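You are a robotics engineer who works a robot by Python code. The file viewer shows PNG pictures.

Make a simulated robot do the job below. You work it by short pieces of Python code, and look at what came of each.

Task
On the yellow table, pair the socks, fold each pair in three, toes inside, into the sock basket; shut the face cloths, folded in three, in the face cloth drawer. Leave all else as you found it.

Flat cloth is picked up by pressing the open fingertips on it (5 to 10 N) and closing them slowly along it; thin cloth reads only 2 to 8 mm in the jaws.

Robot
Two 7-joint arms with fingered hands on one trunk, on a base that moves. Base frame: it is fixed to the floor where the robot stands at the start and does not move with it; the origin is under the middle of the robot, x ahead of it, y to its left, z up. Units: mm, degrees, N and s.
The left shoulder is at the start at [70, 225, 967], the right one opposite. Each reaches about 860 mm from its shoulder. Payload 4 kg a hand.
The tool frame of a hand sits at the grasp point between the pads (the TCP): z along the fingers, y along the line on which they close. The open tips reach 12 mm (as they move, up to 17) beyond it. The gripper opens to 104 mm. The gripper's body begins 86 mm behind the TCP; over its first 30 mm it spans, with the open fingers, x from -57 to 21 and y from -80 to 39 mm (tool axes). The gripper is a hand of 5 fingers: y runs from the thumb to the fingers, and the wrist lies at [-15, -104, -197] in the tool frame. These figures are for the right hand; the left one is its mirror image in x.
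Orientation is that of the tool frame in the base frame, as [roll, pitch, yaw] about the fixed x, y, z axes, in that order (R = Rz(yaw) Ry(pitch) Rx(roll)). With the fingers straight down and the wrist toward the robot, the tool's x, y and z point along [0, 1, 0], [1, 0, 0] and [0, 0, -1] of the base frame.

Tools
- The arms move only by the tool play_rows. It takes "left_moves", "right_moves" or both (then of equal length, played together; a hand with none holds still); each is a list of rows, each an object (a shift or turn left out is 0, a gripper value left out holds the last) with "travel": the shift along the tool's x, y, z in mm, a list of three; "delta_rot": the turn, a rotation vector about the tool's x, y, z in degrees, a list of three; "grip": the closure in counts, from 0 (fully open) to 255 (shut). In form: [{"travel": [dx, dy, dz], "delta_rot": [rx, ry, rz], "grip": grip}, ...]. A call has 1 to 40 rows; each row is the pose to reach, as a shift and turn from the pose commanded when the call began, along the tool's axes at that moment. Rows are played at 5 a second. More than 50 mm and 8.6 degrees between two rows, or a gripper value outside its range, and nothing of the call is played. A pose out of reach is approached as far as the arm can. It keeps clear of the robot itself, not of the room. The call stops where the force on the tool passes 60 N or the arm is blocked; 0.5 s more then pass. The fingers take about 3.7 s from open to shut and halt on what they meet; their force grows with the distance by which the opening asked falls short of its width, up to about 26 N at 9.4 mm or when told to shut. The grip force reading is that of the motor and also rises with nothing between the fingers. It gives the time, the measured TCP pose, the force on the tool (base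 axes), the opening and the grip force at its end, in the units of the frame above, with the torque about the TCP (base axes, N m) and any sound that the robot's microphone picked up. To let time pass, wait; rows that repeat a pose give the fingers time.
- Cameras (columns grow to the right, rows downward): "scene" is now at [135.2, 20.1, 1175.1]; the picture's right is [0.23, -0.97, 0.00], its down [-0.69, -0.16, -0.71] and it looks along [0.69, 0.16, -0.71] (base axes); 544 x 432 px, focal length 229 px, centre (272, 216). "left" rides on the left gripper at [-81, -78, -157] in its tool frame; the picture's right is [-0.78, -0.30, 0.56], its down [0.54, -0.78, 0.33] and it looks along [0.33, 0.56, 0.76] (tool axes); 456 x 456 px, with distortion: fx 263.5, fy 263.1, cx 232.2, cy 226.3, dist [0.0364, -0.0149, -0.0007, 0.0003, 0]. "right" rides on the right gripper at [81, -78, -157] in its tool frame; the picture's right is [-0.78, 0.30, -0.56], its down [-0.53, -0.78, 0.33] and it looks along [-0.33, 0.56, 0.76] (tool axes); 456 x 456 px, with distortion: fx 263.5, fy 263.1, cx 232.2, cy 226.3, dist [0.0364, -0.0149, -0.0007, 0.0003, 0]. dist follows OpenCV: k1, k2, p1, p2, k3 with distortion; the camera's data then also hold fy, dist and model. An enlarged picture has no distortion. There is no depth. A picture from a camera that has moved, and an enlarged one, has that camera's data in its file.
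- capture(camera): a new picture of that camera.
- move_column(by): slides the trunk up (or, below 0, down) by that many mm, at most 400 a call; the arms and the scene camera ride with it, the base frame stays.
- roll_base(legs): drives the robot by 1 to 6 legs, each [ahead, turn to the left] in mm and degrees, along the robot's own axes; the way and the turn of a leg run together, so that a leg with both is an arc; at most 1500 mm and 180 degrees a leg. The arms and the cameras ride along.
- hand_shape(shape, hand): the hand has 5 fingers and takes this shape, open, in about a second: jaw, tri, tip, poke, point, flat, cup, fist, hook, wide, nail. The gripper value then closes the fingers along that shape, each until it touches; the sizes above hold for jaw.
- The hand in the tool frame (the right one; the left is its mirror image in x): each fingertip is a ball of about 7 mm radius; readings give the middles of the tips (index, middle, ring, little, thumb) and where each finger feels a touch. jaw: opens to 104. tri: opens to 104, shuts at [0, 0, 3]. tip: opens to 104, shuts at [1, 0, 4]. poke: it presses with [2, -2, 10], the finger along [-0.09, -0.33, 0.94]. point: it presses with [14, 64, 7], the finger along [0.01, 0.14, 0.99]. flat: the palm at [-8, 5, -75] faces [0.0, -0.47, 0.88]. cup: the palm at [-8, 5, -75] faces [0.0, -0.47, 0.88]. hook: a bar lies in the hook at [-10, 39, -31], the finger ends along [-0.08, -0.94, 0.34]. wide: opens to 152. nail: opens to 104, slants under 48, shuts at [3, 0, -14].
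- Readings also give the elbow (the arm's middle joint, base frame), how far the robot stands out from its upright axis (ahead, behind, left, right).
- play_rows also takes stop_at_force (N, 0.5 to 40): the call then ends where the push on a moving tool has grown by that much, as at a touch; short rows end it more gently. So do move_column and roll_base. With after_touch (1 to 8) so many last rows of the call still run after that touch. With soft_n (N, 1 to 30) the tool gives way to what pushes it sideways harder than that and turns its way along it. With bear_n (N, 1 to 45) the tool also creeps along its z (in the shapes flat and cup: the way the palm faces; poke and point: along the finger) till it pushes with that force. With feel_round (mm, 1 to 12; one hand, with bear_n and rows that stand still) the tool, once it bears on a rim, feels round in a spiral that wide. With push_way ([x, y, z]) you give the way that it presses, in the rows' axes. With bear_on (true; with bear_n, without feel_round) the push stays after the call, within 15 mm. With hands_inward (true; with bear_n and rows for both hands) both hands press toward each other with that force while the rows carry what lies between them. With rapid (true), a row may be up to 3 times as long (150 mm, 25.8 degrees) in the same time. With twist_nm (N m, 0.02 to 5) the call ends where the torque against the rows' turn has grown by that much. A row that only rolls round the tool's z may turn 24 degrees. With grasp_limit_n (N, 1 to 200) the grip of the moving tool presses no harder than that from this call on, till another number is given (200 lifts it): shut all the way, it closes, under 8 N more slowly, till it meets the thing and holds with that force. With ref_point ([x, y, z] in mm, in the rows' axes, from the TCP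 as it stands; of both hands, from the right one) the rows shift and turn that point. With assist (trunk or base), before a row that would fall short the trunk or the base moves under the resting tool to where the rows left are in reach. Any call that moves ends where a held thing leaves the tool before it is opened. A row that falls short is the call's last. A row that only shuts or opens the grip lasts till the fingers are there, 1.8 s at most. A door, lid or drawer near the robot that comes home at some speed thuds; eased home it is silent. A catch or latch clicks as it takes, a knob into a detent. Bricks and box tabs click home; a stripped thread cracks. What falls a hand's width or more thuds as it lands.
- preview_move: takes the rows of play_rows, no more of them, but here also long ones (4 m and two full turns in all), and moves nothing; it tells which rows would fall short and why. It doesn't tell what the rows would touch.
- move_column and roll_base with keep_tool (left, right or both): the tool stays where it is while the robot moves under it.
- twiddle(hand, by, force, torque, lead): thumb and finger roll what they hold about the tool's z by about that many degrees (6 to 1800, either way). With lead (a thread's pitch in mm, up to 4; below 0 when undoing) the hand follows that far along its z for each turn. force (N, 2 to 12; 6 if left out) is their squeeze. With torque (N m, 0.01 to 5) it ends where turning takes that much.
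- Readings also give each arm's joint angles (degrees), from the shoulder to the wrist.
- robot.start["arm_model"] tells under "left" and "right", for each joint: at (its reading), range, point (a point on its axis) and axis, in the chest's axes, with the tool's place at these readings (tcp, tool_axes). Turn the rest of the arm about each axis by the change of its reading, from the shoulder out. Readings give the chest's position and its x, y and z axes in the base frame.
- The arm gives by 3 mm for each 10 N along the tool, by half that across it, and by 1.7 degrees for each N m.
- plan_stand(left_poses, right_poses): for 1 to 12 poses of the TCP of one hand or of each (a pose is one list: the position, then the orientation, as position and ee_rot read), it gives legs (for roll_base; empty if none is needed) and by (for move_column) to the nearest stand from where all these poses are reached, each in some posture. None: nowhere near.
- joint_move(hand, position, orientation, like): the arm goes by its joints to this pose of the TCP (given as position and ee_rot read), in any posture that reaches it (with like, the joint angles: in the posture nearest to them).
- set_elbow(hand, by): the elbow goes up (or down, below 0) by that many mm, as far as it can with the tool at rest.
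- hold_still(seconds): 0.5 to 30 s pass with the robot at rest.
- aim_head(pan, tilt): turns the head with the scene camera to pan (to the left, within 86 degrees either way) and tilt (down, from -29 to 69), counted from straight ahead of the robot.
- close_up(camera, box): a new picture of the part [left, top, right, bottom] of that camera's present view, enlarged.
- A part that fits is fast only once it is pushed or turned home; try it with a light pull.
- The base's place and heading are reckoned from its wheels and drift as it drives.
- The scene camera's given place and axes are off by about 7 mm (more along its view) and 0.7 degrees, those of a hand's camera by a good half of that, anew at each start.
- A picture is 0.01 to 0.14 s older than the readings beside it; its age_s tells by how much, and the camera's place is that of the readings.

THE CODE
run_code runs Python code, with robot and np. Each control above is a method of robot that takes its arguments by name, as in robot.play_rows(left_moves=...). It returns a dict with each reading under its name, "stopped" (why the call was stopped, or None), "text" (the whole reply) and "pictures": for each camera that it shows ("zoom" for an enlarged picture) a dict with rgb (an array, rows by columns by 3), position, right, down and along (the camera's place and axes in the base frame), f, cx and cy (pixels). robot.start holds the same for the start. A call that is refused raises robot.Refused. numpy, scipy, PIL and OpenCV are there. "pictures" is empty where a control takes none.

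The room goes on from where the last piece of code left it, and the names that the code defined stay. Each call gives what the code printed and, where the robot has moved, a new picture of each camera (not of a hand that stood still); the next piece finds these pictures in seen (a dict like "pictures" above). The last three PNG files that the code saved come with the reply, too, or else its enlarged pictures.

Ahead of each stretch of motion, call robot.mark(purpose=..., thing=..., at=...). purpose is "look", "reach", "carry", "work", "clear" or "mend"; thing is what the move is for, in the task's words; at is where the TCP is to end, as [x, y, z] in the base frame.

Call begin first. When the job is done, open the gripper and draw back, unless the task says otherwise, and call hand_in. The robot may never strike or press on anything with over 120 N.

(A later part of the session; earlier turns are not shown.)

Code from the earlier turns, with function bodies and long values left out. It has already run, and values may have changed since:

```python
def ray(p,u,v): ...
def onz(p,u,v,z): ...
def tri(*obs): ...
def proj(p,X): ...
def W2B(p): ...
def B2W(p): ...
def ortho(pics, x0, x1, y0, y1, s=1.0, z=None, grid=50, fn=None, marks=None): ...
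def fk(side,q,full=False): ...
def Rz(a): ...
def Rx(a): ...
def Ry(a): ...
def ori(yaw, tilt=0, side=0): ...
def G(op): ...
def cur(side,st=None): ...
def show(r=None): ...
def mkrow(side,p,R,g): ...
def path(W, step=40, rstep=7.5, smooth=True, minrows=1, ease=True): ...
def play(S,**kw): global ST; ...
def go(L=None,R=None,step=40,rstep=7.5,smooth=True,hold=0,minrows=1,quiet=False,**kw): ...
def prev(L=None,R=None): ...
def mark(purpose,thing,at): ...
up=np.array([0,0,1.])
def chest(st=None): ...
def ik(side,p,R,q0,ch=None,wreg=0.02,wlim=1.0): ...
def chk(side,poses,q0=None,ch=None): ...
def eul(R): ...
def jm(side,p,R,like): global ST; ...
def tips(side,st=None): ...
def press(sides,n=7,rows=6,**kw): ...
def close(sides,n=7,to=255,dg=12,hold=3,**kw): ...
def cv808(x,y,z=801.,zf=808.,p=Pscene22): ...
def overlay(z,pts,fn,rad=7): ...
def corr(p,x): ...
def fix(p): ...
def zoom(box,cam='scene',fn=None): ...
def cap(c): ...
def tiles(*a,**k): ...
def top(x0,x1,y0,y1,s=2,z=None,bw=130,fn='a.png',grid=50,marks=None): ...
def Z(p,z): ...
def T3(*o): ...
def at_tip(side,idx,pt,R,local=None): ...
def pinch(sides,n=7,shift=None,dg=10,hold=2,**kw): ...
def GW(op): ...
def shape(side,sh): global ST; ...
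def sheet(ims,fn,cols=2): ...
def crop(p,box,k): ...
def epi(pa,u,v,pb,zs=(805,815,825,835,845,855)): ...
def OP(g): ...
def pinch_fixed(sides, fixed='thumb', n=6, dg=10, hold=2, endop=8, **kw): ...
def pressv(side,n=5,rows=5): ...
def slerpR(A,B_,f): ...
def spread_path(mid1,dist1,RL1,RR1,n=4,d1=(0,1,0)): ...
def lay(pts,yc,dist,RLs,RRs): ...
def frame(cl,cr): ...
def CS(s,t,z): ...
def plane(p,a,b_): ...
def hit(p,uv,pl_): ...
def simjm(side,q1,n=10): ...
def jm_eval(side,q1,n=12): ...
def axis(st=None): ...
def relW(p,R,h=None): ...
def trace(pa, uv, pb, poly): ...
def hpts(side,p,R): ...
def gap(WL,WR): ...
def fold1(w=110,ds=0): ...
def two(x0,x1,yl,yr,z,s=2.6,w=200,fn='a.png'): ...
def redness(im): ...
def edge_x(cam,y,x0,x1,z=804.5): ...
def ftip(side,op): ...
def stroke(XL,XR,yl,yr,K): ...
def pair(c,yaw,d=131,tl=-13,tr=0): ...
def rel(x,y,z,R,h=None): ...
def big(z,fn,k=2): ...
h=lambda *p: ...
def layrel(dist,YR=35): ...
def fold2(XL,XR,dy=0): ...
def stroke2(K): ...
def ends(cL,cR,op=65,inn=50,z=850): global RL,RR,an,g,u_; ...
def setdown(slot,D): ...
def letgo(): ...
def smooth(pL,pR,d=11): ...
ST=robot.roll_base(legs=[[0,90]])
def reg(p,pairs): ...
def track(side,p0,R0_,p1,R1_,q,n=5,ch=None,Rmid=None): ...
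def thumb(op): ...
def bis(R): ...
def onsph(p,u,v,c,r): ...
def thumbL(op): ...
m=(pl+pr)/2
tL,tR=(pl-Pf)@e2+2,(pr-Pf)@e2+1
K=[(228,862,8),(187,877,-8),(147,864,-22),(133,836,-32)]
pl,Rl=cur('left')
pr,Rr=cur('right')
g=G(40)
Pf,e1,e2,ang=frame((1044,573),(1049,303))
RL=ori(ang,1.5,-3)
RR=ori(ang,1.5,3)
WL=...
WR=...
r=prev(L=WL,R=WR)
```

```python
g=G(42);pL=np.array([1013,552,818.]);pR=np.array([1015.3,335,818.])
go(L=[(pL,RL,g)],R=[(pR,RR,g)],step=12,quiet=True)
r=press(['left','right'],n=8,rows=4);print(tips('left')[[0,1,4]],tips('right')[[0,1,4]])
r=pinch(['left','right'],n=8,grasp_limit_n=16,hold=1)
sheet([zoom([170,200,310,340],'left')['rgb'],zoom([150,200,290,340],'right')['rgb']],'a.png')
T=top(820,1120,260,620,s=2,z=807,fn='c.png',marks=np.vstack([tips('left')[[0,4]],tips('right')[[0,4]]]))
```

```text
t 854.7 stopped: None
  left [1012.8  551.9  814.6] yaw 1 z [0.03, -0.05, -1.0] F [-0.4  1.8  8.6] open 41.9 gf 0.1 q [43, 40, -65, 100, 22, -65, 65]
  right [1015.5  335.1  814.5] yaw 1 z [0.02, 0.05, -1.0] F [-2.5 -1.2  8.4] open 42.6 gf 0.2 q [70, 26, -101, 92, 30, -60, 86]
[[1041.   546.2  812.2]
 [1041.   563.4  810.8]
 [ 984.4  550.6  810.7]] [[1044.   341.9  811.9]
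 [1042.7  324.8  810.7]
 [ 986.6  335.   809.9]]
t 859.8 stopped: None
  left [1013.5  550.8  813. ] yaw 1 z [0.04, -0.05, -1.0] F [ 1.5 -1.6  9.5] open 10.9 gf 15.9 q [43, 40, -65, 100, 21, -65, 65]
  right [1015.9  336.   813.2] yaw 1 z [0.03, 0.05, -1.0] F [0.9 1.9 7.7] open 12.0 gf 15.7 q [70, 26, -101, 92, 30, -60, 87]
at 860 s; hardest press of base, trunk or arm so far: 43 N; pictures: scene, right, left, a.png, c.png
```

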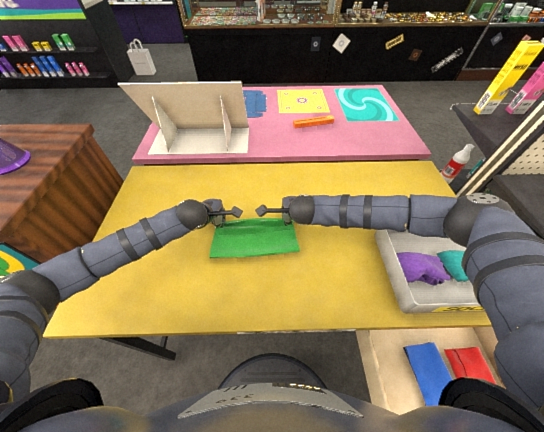

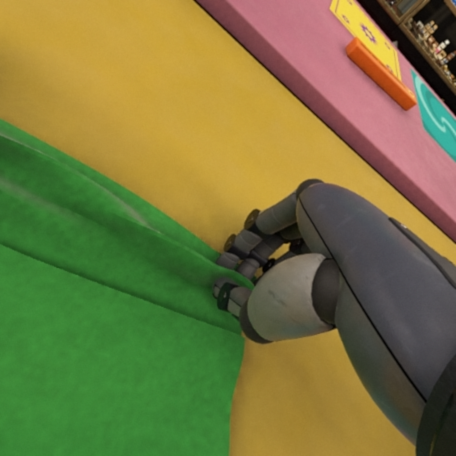

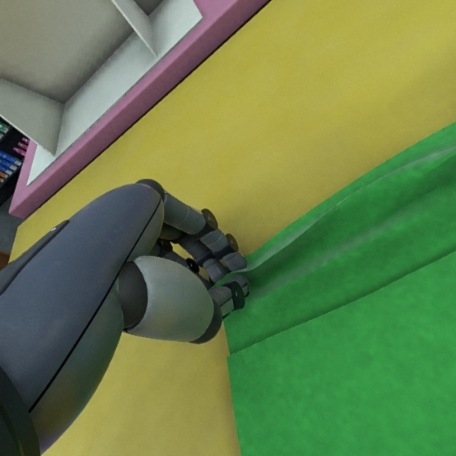

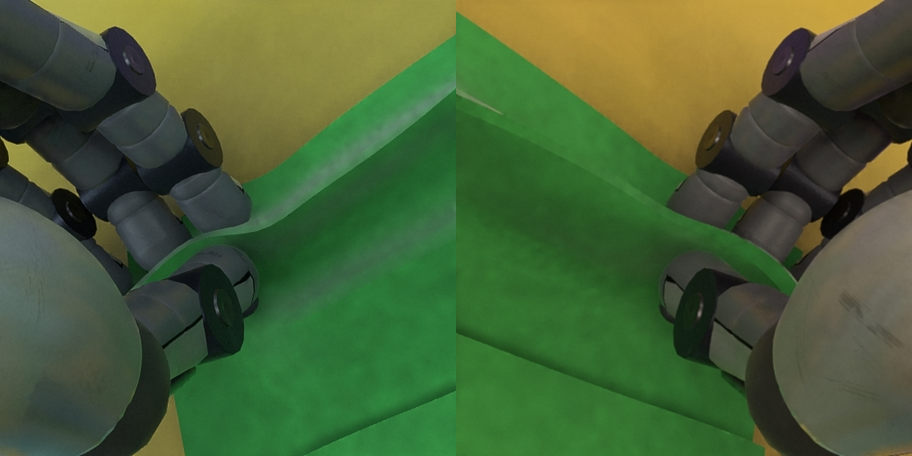

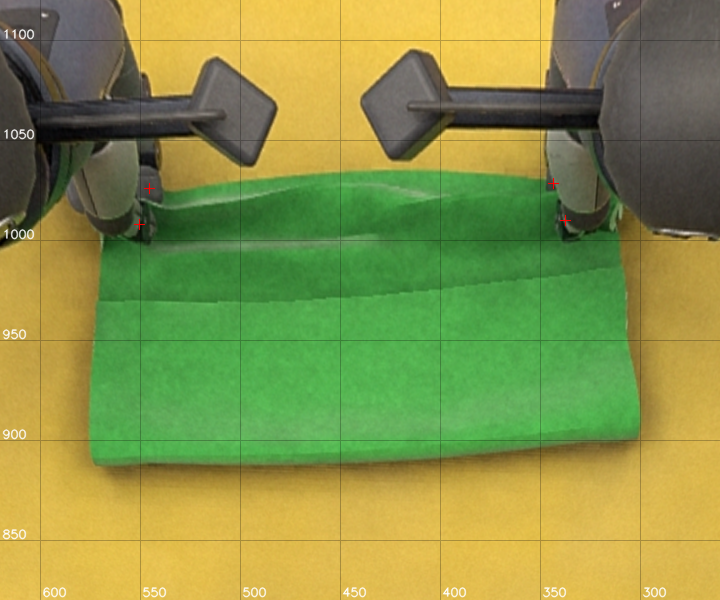

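```python
pl,Rl=cur('left');pr,Rr=cur('right');XL,XR=971,984;ang=2.5
KL=[(37,838,8),(14,859,20),(-11,856,32),(-29,843,40)];KR=[(29,835,8),(12,853,20),(-9,851,32),(-25,840,40)]
sl=np.tan(np.radians(ang))
WL=[((XL+d,pl[1]+1+sl*(XL+d-pl[0]),z),ori(ang-2,t,-3)) for d,z,t in KL]
WR=[((XR+d,pr[1]-1+sl*(XR+d-pr[0]),z),ori(ang+2,t,3)) for d,z,t in KR]
gap(WL,WR);r=prev(L=WL,R=WR)
if 'every row' in r['text']:
    mark('work','green face cloth',(np.array(WL[-1][0])+WR[-1][0])/2)
    go(L=WL,R=WR,step=14,rstep=5)
    sheet([zoom([150,150,410,410],'left')['rgb'],zoom([50,150,310,410],'right')['rgb']],'a.png')
    T=top(800,1100,260,620,s=2,z=812,fn='c.png')
    print(tips('left')[[0,1,4]],tips('right')[[0,1,4]])
```

```text
gap,dist [(24, 216), (29, 217), (30, 217), (31, 217), (32, 217), (33, 217), (33, 217)]
every row is in reach
left fingertips at the last pose, as now bent (base frame): [[715.0, 832.0, 844.0], [710.0, 848.0, 844.0], [701.0, 863.0, 843.0], [689.0, 875.0, 853.0], [700.0, 831.0, 836.0]]
right fingertips at the last pose, as now bent (base frame): [[799.0, 644.0, 841.0], [806.0, 628.0, 841.0], [810.0, 613.0, 840.0], [811.0, 596.0, 850.0], [787.0, 633.0, 831.0]]
t 862.3 stopped: None
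  left [942.1 549.3 839.4] yaw -2 z [0.64, -0.04, -0.77] F [0.8 0.5 1.5] open 7.3 gf 15.8 q [18, 47, -68, 117, -46, -64, 96]
  right [958.8 332.  835.4] yaw 6 z [0.63, 0.1, -0.77] F [-2.7  0.8  1.5] open 8.5 gf 16.1 q [55, 32, -108, 109, -34, -78, 112]
[[954.7 543.3 844.9]
 [952.5 559.4 842.9]
 [940.  547.6 837.7]] [[971.4 338.7 840.5]
 [970.5 322.3 839.3]
 [955.1 333.7 832.7]]
at 862 s; hardest press of base, trunk or arm so far: 43 N; pictures: scene, right, left, a.png, c.png
```

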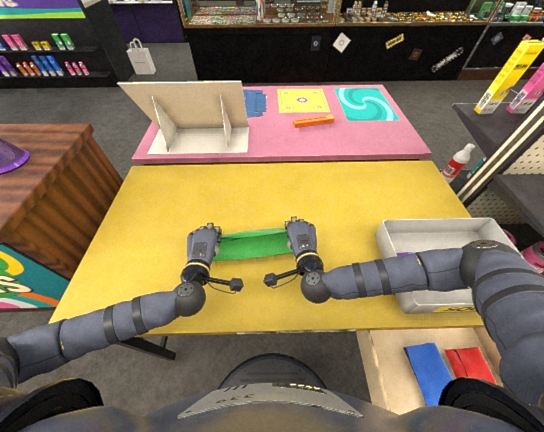

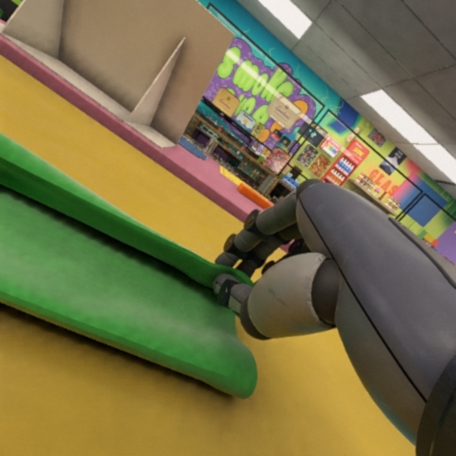

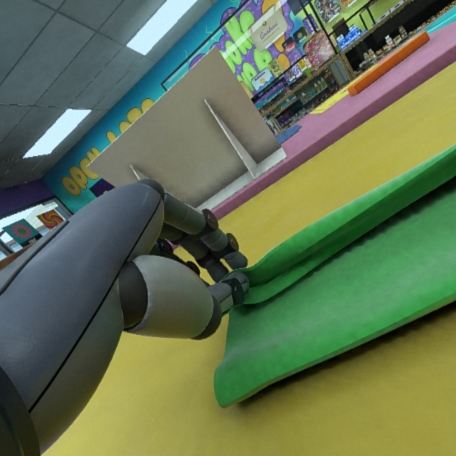

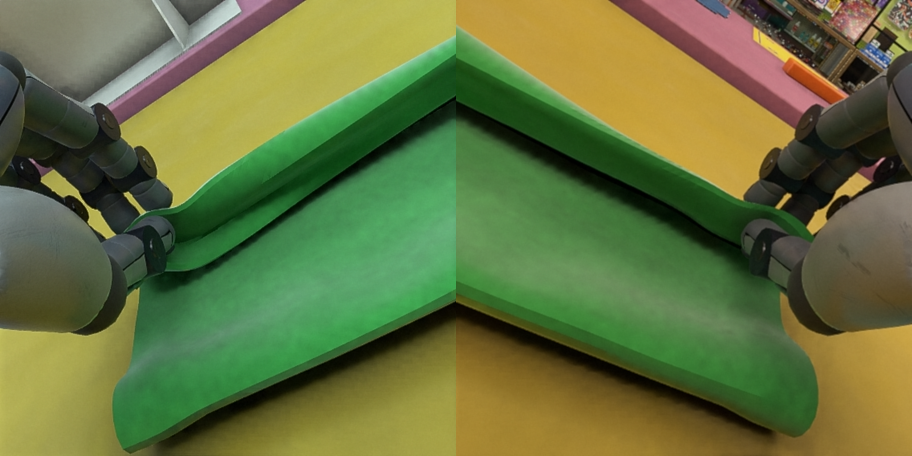

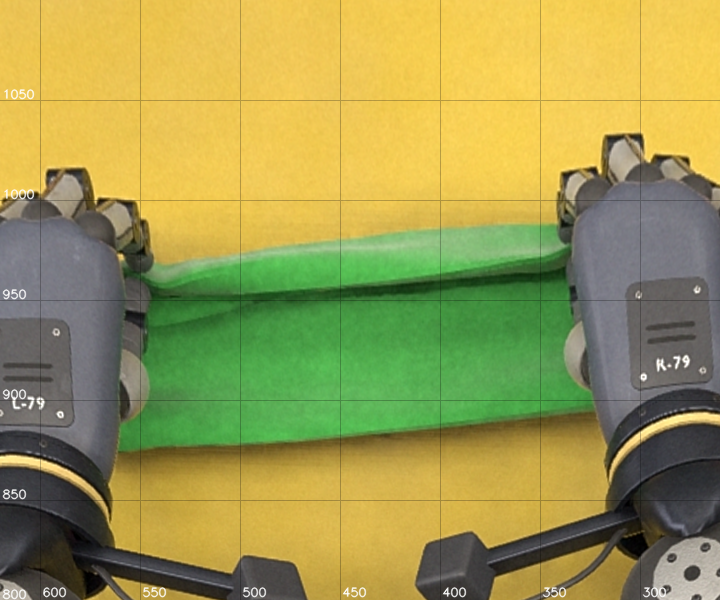

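```python
big(zoom([195,210,345,360],'left'),'a.png');big(zoom([130,200,280,350],'right'),'b.png')
a=cap('scene');u0=proj(a,W2B([940,440,820]))[0][0]
zs=zoom([int(u0[0]-50),int(u0[1]-38),int(u0[0]+50),int(u0[1]+42)],'scene');big(zs,'c.png')
```

```text
at 862 s; hardest press of base, trunk or arm so far: 43 N; pictures: a.png, b.png, c.png
```

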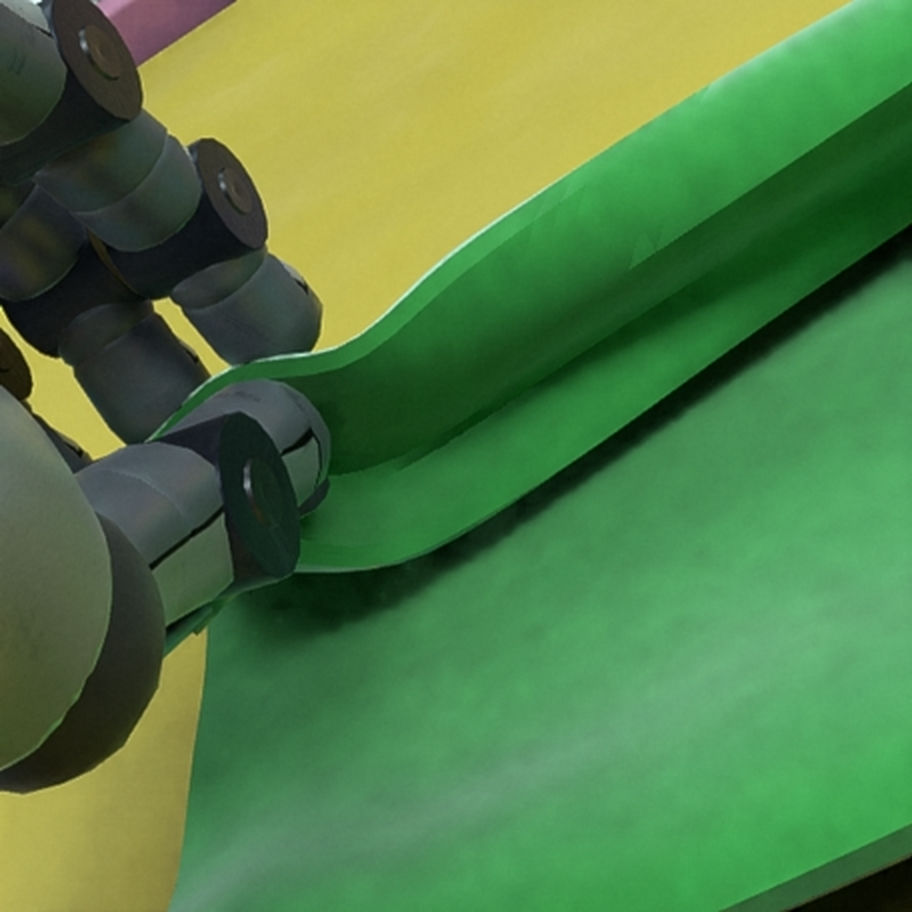

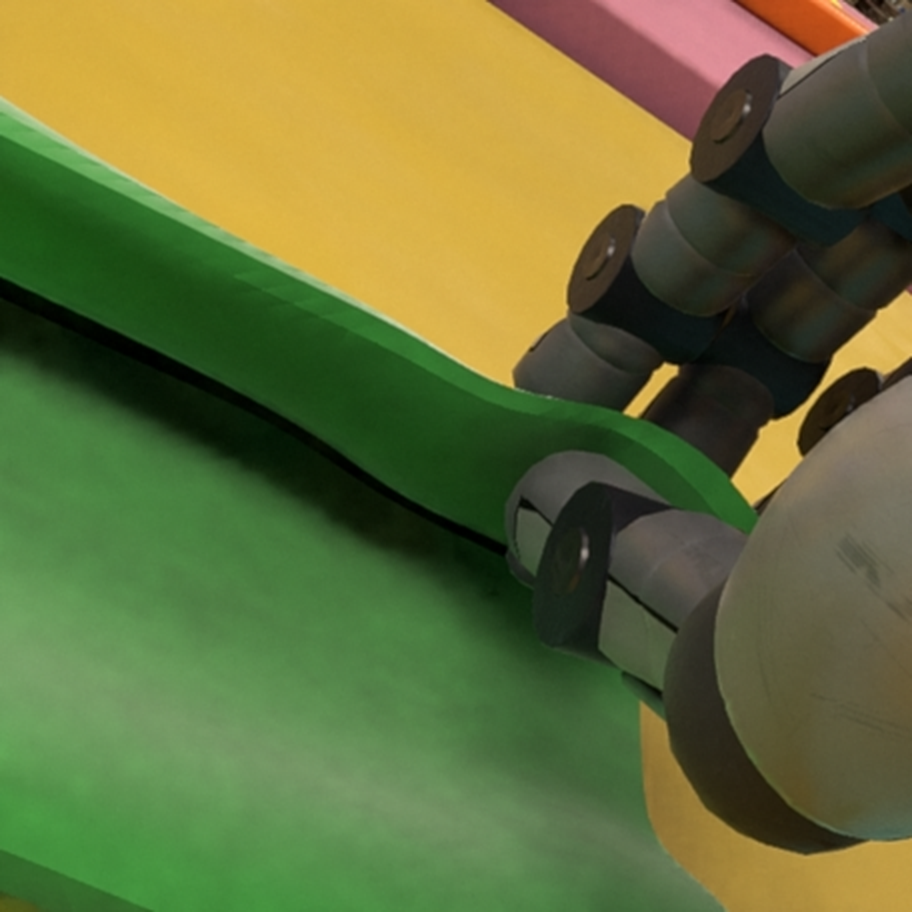

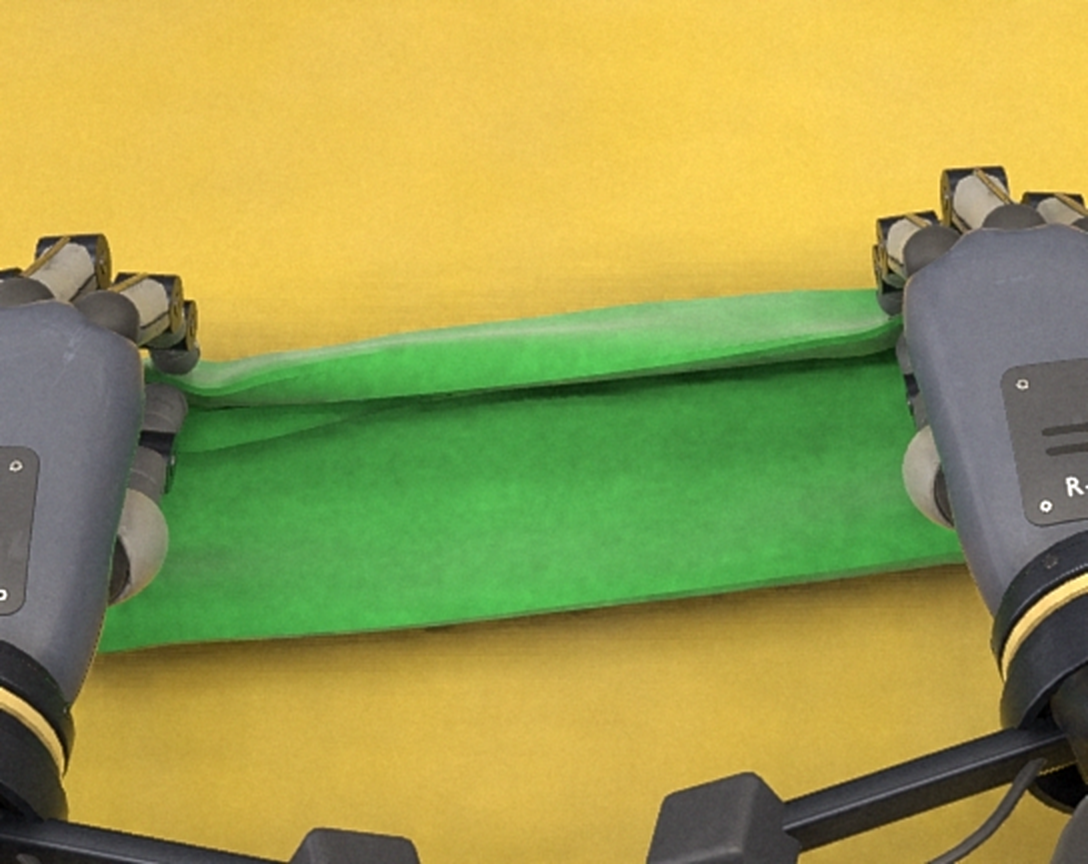

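```python
pl,Rl=cur('left');pr,Rr=cur('right')
WL=[(pl+[-10,0,6],Rl),(pl+[-22,-1,6],Rl)];WR=[(pr+[-5,0,4],Rr),(pr+[-12,0,5],Rr)]
go(L=WL,R=WR,step=8)
sheet([zoom([150,150,410,410],'left')['rgb'],zoom([50,150,310,410],'right')['rgb']],'a.png')
T=top(800,1100,260,620,s=2,z=812,fn='c.png')
print(tips('left')[[0,1,4]],tips('right')[[0,1,4]])
```

```text
t 863.4 stopped: None
  left [919.5 548.5 845. ] yaw -2 z [0.64, -0.04, -0.77] F [-0.3 -1.4  0.7] open 7.3 gf 16.2 q [16, 48, -68, 121, -48, -67, 96]
  right [946.7 332.4 840.4] yaw 6 z [0.63, 0.1, -0.77] F [-1.9  0.6  2.9] open 8.5 gf 16.1 q [54, 33, -108, 112, -34, -80, 110]
[[932.1 542.5 850.5]
 [929.9 558.6 848.5]
 [917.4 546.8 843.3]] [[959.2 339.2 845.5]
 [958.3 322.7 844.3]
 [942.9 334.1 837.7]]
at 863 s; hardest press of base, trunk or arm so far: 43 N; pictures: scene, right, left, a.png, c.png
```

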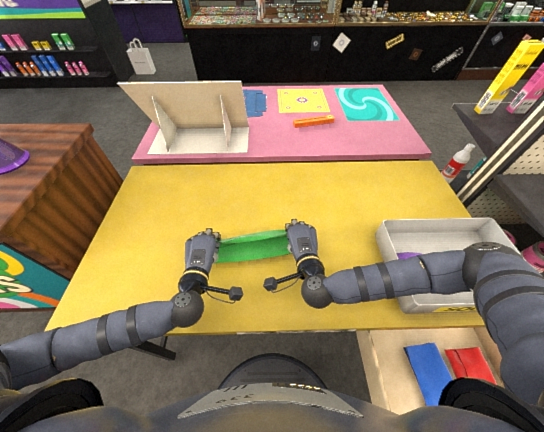

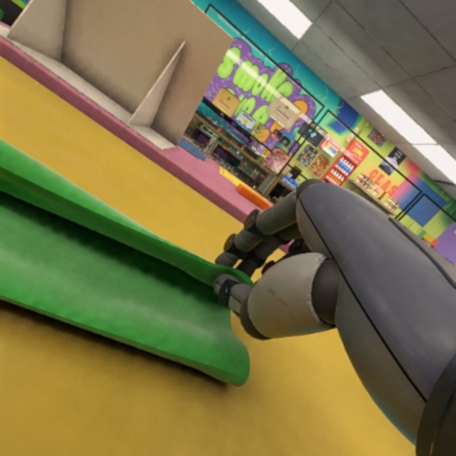

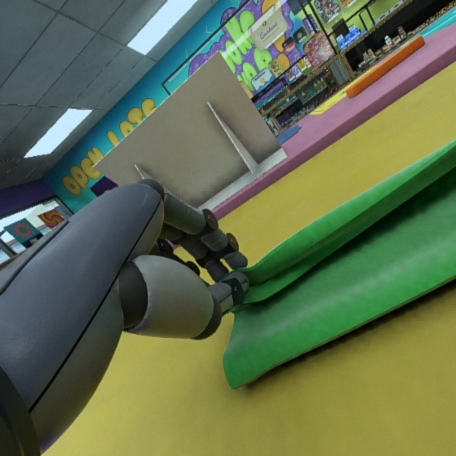

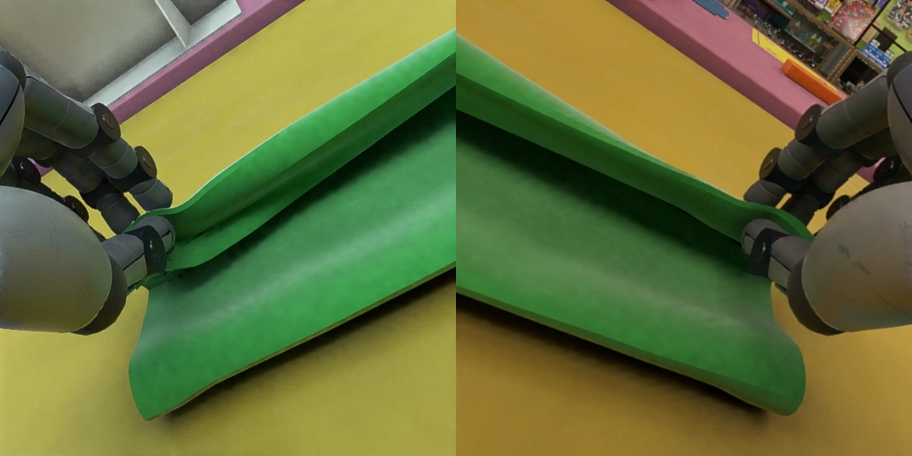

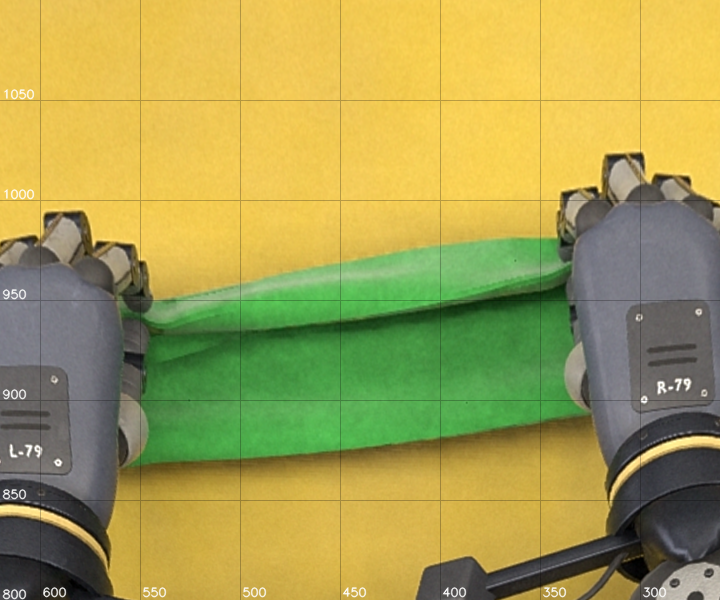

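```python
ang=5.0
K=[(5,840,22,18),(0,834,0,34),(-24,830,-6,42),(-52,828,-6,48),(-58,850,-3,54),(-40,880,0,58)]
WL,WR=stroke2(K);gap(WL,WR);r=prev(L=WL,R=WR)
if 'every row' in r['text']:
    mark('work','green face cloth',(np.array(WL[3][0])+WR[3][0])/2)
    go(L=WL,R=WR,step=13,rstep=6,hold=1)
    sheet([zoom([150,100,410,360],'left')['rgb'],zoom([50,100,310,360],'right')['rgb']],'a.png')
    two(830,1010,510,360,814,s=2.6,w=200,fn='c.png')
```

```text
gap,dist [(34, 218), (32, 218), (30, 219), (28, 219), (28, 219), (27, 219), (27, 219), (26, 219), (26, 219), (26, 219), (27, 219), (27, 219)]
every row is in reach
left fingertips at the last pose, as now bent (base frame): [[638.0, 798.0, 881.0], [629.0, 812.0, 880.0], [618.0, 826.0, 882.0], [614.0, 842.0, 894.0], [622.0, 795.0, 885.0]]
right fingertips at the last pose, as now bent (base frame): [[730.0, 612.0, 881.0], [735.0, 596.0, 881.0], [739.0, 580.0, 883.0], [747.0, 567.0, 894.0], [717.0, 600.0, 884.0]]
t 867.3 stopped: None
  left [855.4 542.7 884.7] yaw 4 z [0.0, -0.05, -1.0] F [0.5 0.2 1.5] open 56.9 gf 0.1 q [31, 47, -59, 137, 16, -92, 76]
  right [881.6 324.5 884.8] yaw 6 z [-0.01, 0.05, -1.0] F [-0.8  0.1 -0.5] open 57.1 gf 0.1 q [72, 37, -99, 126, 29, -78, 92]
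at 867 s; hardest press of base, trunk or arm so far: 43 N; pictures: scene, right, left, a.png, c.png
```

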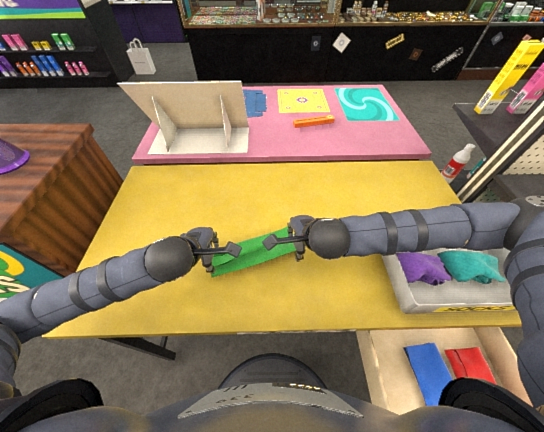

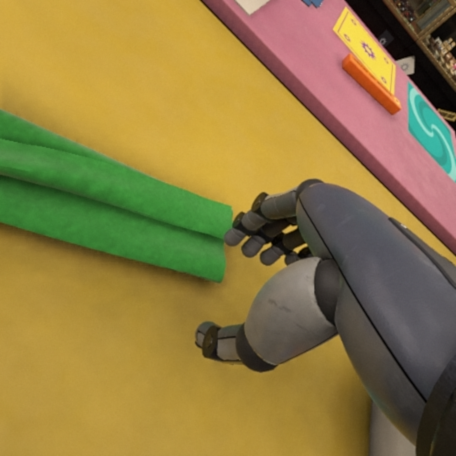

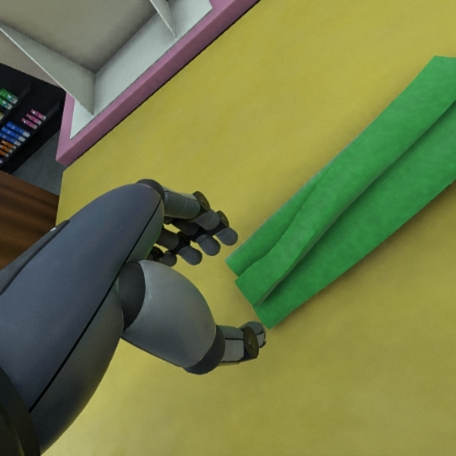

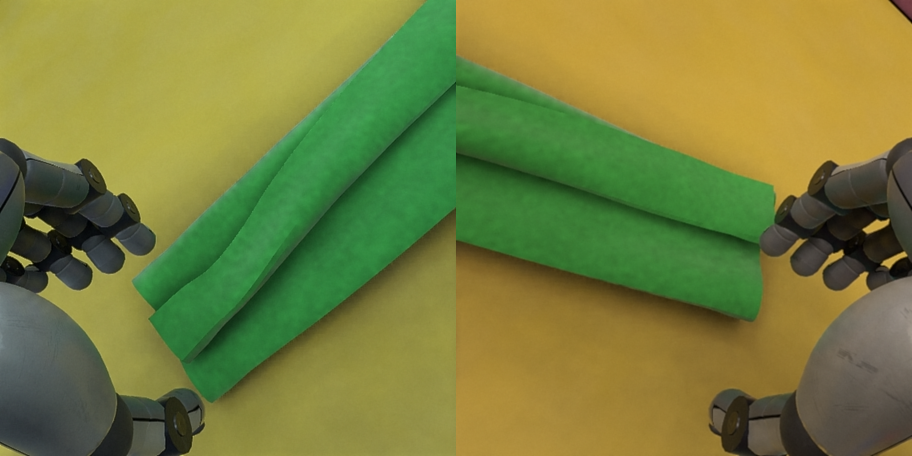

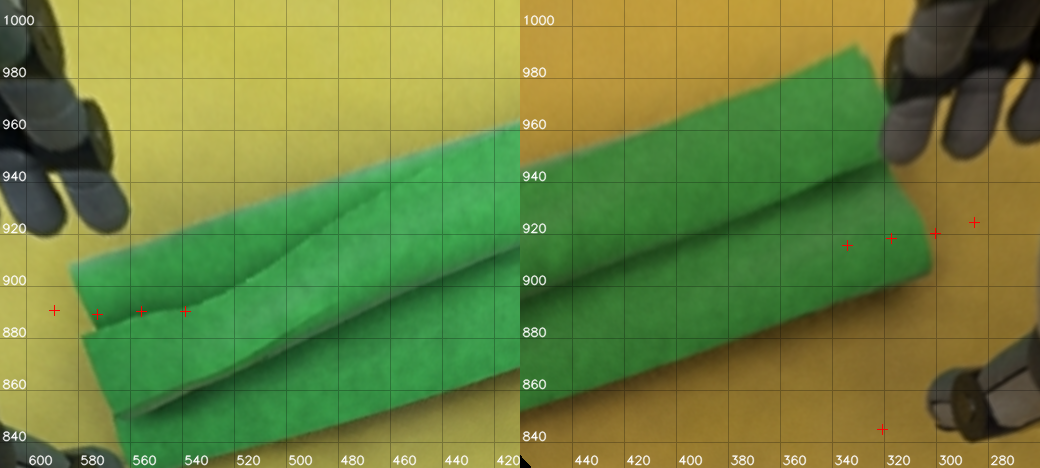

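```python
zl=zoom([210,200,350,340],'left');big(zl,'a.png');zr=zoom([130,170,260,300],'right');big(zr,'b.png')
a=cap('scene');u0=proj(a,W2B([905,440,815]))[0][0]
zs=zoom([int(u0[0]-55),int(u0[1]-42),int(u0[0]+55),int(u0[1]+45)],'scene');big(zs,'c.png')
print(B2W(zl['position']),B2W(zr['position']))
```

```text
[ 783.4  463.9 1046.4] [ 797.3  389.  1045.8]
at 867 s; hardest press of base, trunk or arm so far: 43 N; pictures: a.png, b.png, c.png
```

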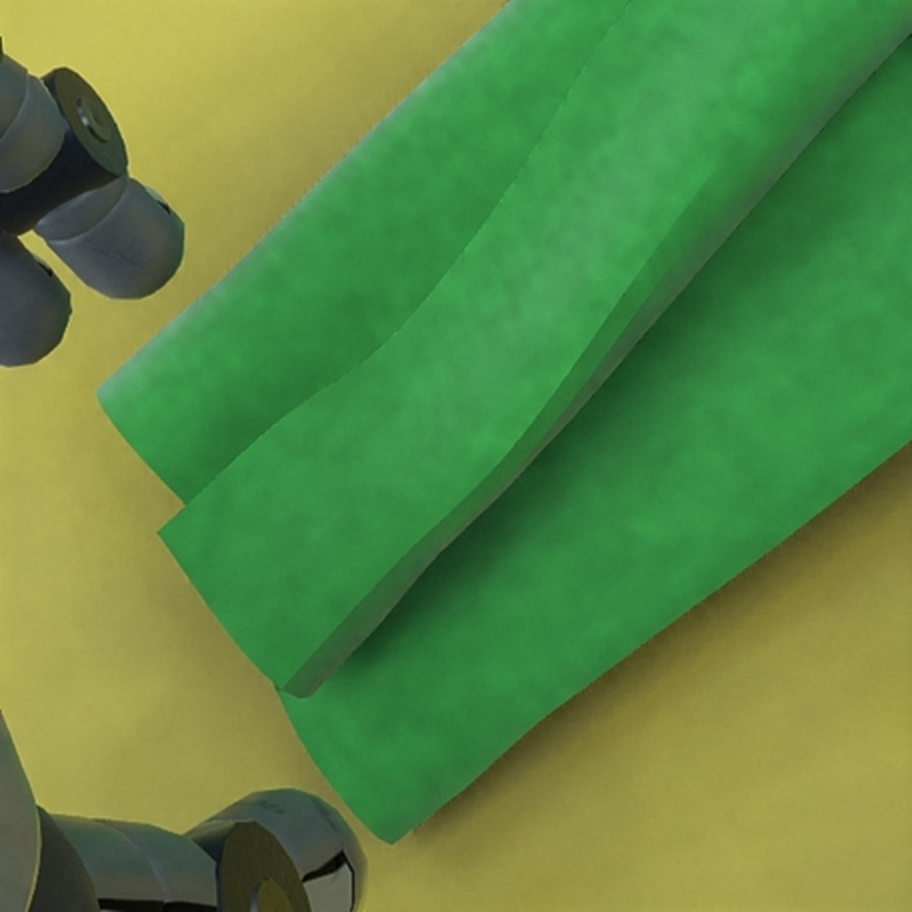

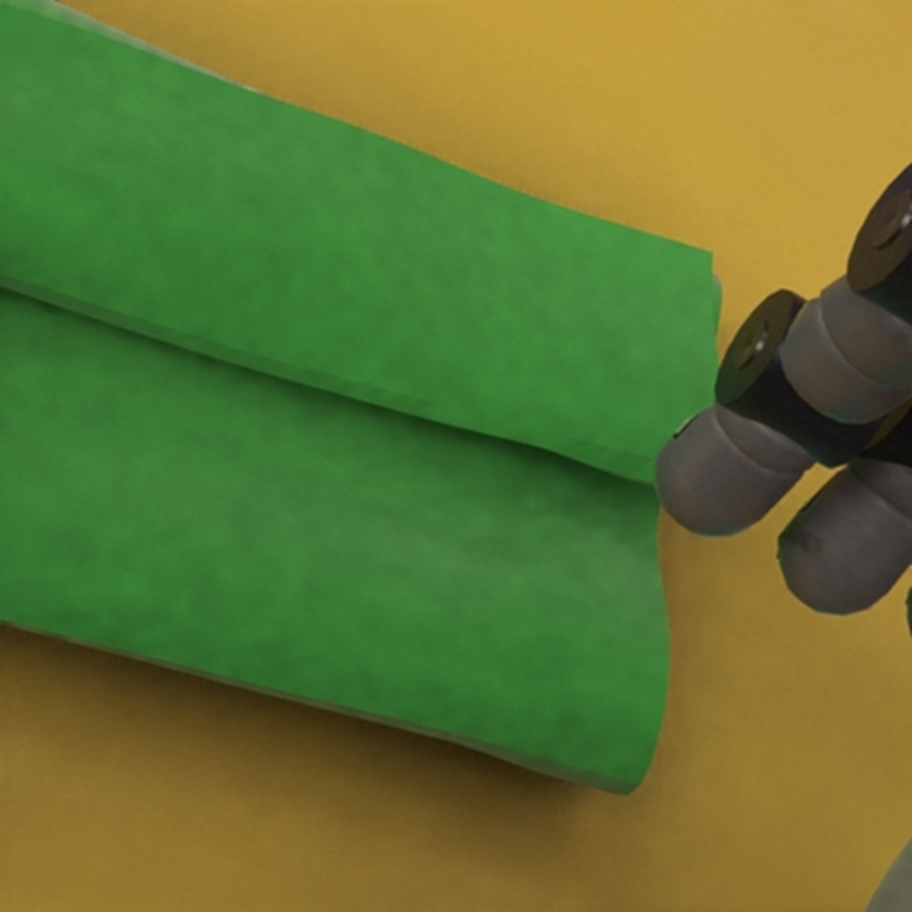

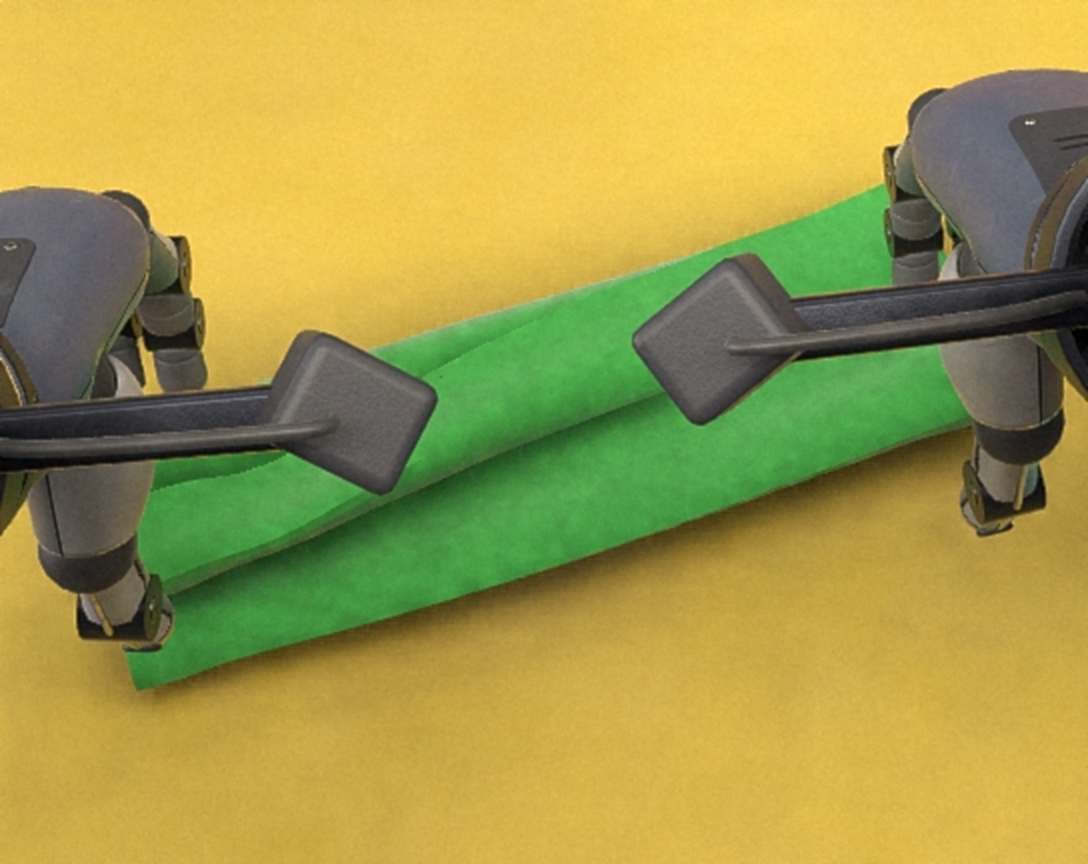

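```python
for nm,uv,zz in [('far corner',(98,397),(808,814)),('far',(300,205),(808,814)),('far',(510,3),(808,814)),('free corner',(159,533),(816,824)),('free',(280,420),(816,824)),('free',(400,330),(816,824)),('free',(510,190),(816,824)),('free',(630,3),(816,824)),('ridge',(300,697),(816,824)),('ridge',(560,425),(816,824)),('near corner',(393,843),(806,812))]:
    print(nm,[B2W(onz(zl,uv[0]/2,uv[1]/2,z))[:2] for z in zz])
print('near corner');T3((zl,393/2,843/2),(zs,138/2,690/2))
polyS=np.array([(150,490),(200,481),(250,470),(285,455)])/2
for uv in [(230,465),(280,420),(340,380)]: print('free',trace(zl,np.array(uv)/2,zs,polyS))
polyS=np.array([(170,597),(240,565),(330,522),(400,490),(480,460),(560,428),(660,395)])/2
for uv in [(400,600),(560,425),(750,205),(900,45)]: print('ridge',trace(zl,np.array(uv)/2,zs,polyS))
pL_=cap('left');
T3((zr,712/2,253/2),(pL_,434,56))
for nm,uv,z in [('R free corner',(712,253),820),('R ridge',(655,485),818),('R near',(632,793),808)]: print(nm,B2W(onz(zr,uv[0]/2,uv[1]/2,z)))
```

```text
far corner [array([910.3, 586.4]), array([907.1, 583.3])]
far [array([925.3, 541.1]), array([921.8, 539.2])]
far [array([940.6, 496.1]), array([936.6, 495.3])]
free corner [array([879.9, 577.7]), array([876.6, 573.8])]
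free [array([888.3, 552.8]), array([884.6, 549.7])]
free [array([893., 530.]), array([889.2, 527.7])]
free [array([905.8, 506.5]), array([901.6, 505. ])]
free [array([924.9, 478.9]), array([920. , 478.3])]
ridge [array([848.2, 562.5]), array([845.9, 559.1])]
ridge [array([869.2, 512.9]), array([866.2, 511.2])]
near corner [array([827.2, 559.3]), array([826.1, 556.9])]
near corner
[826.6 558.1 807.7] [0.6, 0.6]
free (1.0, array([878.1, 556.2, 830.9]), array([ 75., 245.]))
free (0.0, array([900.3, 563. , 789.5]), array([ 81.9, 243.8]))
free (0.0, array([899.1, 548.2, 796.2]), array([103.4, 239.7]))
ridge (0.2, array([860.1, 548.8, 801.1]), array([ 93.4, 294.6]))
ridge (0.4, array([869.5, 513.2, 815.4]), array([151. , 267.7]))
ridge (0.2, array([888.1, 476.8, 813.1]), array([215.2, 239.3]))
ridge (0.2, array([902. , 449.2, 809.1]), array([262.1, 221.2]))
[975.5 336.4 837.3] [1.7, 1.7]
R free corner [988. 332. 820.]
R ridge [946.7 321.7 818. ]
R near [907.7 300.  808. ]
at 867 s; hardest press of base, trunk or arm so far: 43 N; pictures: none, as the robot has not moved
```

```python
zl2=zoom([376,40,456,120],'left');big(zl2,'a.png')
zr2=zoom([180,180,260,260],'right');big(zr2,'b.png')
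```

```text
at 867 s; hardest press of base, trunk or arm so far: 43 N; pictures: a.png, b.png
```

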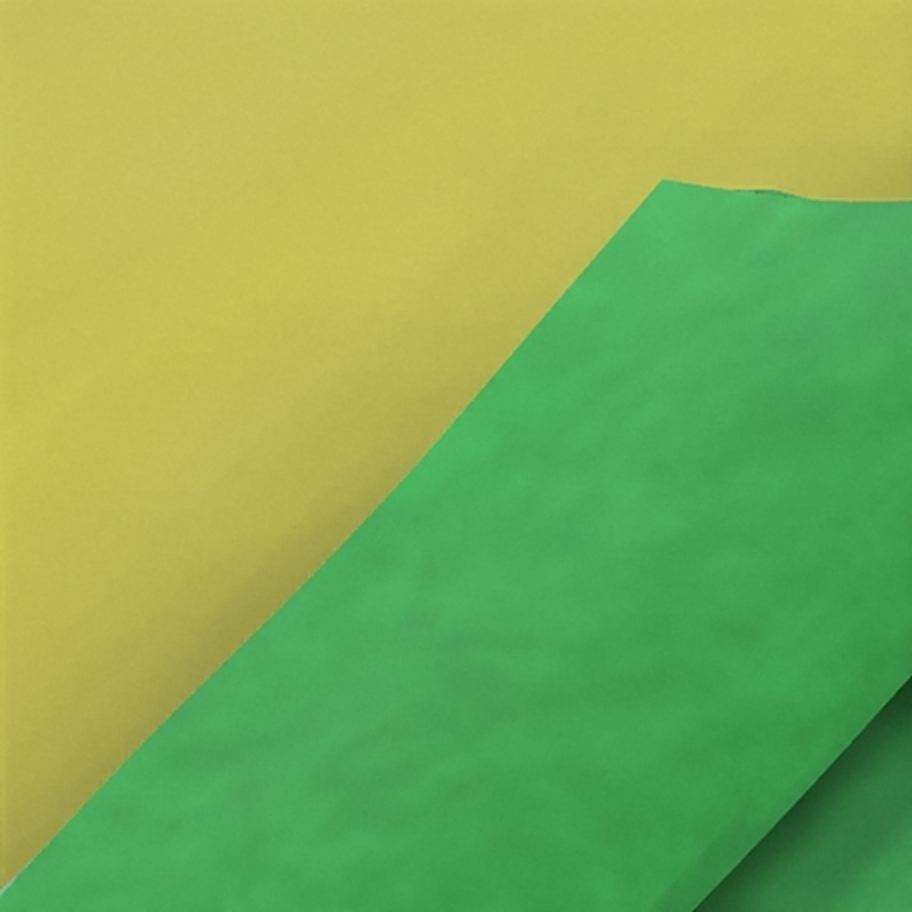

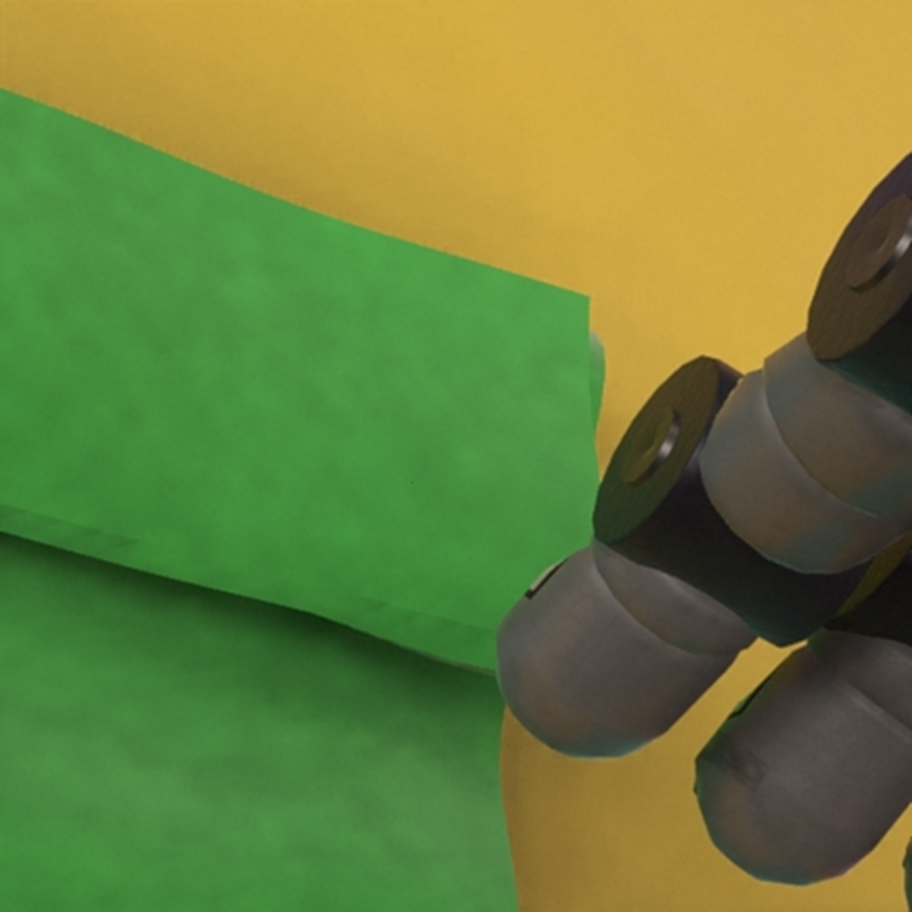

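```python
T3((zl2,663/2,180/2),(zr2,589/2,296/2))
T3((zl2,770/2,190/2),(zr2,603/2,350/2))
# check of the pair of cameras on a known flat point: near right corner
T3((zr,632/2,793/2),(zs,1000/2,420/2)) if False else None
for z in (812,820,828,836):print(z,B2W(onz(zl2,663/2,180/2,z)),B2W(onz(zr2,589/2,296/2,z)))
for z in (808,816,824):print('fold',z,B2W(onz(zr2,597/2,333/2,z)))
```

```text
[974.1 336.9 839.1] [1.6, 1.6]
[969.4 333.2 838.7] [0.8, 0.8]
812 [1001.4  320.   812. ] [995.  330.1 812. ]
820 [994.  324.9 820. ] [988.2 332.1 820. ]
828 [986.6 329.8 828. ] [981.4 334.1 828. ]
836 [979.1 334.8 836. ] [974.7 336.1 836. ]
fold 808 [995.  326.4 808. ]
fold 816 [988.4 328.5 816. ]
fold 824 [981.7 330.6 824. ]
at 867 s; hardest press of base, trunk or arm so far: 43 N; pictures: none, as the robot has not moved
```

```python
ang=18.5;e1=Rz(ang)@[1,0,0];e2=Rz(ang)@[0,1,0]
RL=ori(ang,0,0);pT=np.array([904.3,556.,0])
pl,Rl=cur('left');pr,Rr=cur('right')
WL=[(Z(pl+(pT-pl)*.6,872),slerpR(Rl,RL,.6),G(26)),(Z(pT,842),RL,G(2))]
gap(WL+[(Z(pT,820),RL),(Z(pT-38*e1,820),RL)],[(pr,Rr)]*4);r=prev(L=WL)
if 'every row' in r['text']:
    mark('mend','green face cloth',Z(pT,822))
    go(L=WL,step=8,rstep=4,hold=2)
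    print(tips('left'))
    ortho(cap('left'),820,960,460,620,s=5,grid=20,fn='a.png',marks=tips('left'),z=814)
```

```text
gap,dist [(26, 220), (24, 221), (23, 222), (23, 223), (24, 225), (25, 226), (28, 228), (33, 230), (38, 232), (44, 234), (51, 237), (55, 237), (40, 229)]
every row is in reach
left fingertips at the last pose, as now bent (base frame): [[697.0, 843.0, 838.0], [687.0, 858.0, 838.0], [676.0, 871.0, 841.0], [670.0, 885.0, 854.0], [636.0, 804.0, 839.0]]
t 870.6 stopped: None
  left [904.  555.7 841.7] yaw 18 z [0.0, -0.0, -1.0] F [ 0.7  0.4 -1. ] open 4.1 gf 0.1 q [32, 40, -60, 123, 11, -96, 82]
  right [881.4 324.4 884.5] yaw 6 z [-0.01, 0.05, -1.0] F [-0.9 -0.2  0. ] open 57.1 gf 0.1 q [72, 37, -99, 126, 29, -78, 92]
[[912.5 552.9 839. ]
 [907.  568.8 839.5]
 [903.2 584.8 840.4]
 [900.1 600.2 854.3]
 [897.9 553.9 839.3]]
at 871 s; hardest press of base, trunk or arm so far: 43 N; pictures: scene, left, a.png
```

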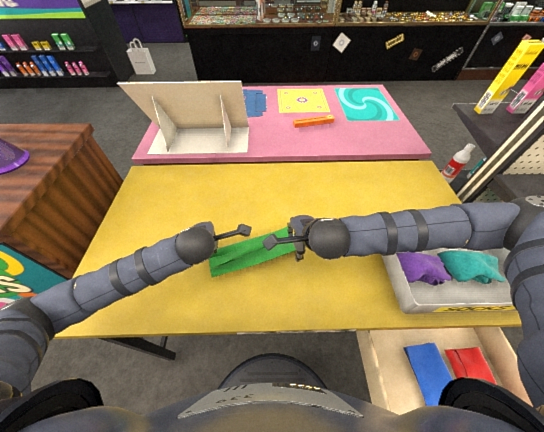

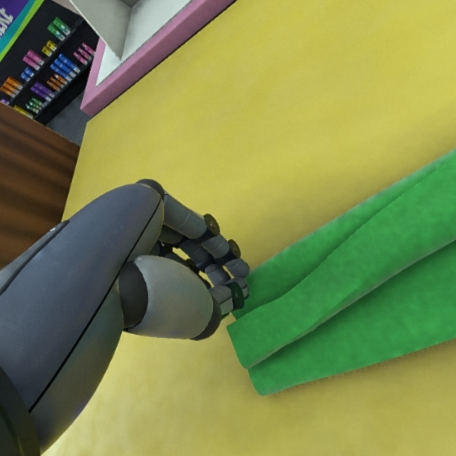

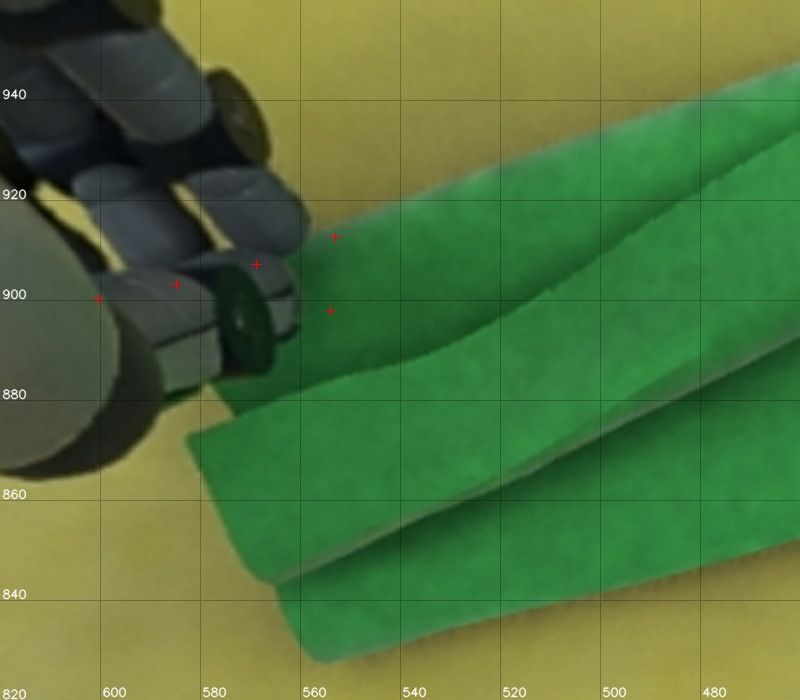

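```python
zlN=zoom([210,270,350,410],'left');big(zlN,'a.png')
print(B2W(zlN['position']))
```

```text
[855.2 454.1 999.5]
at 871 s; hardest press of base, trunk or arm so far: 43 N; pictures: a.png
```

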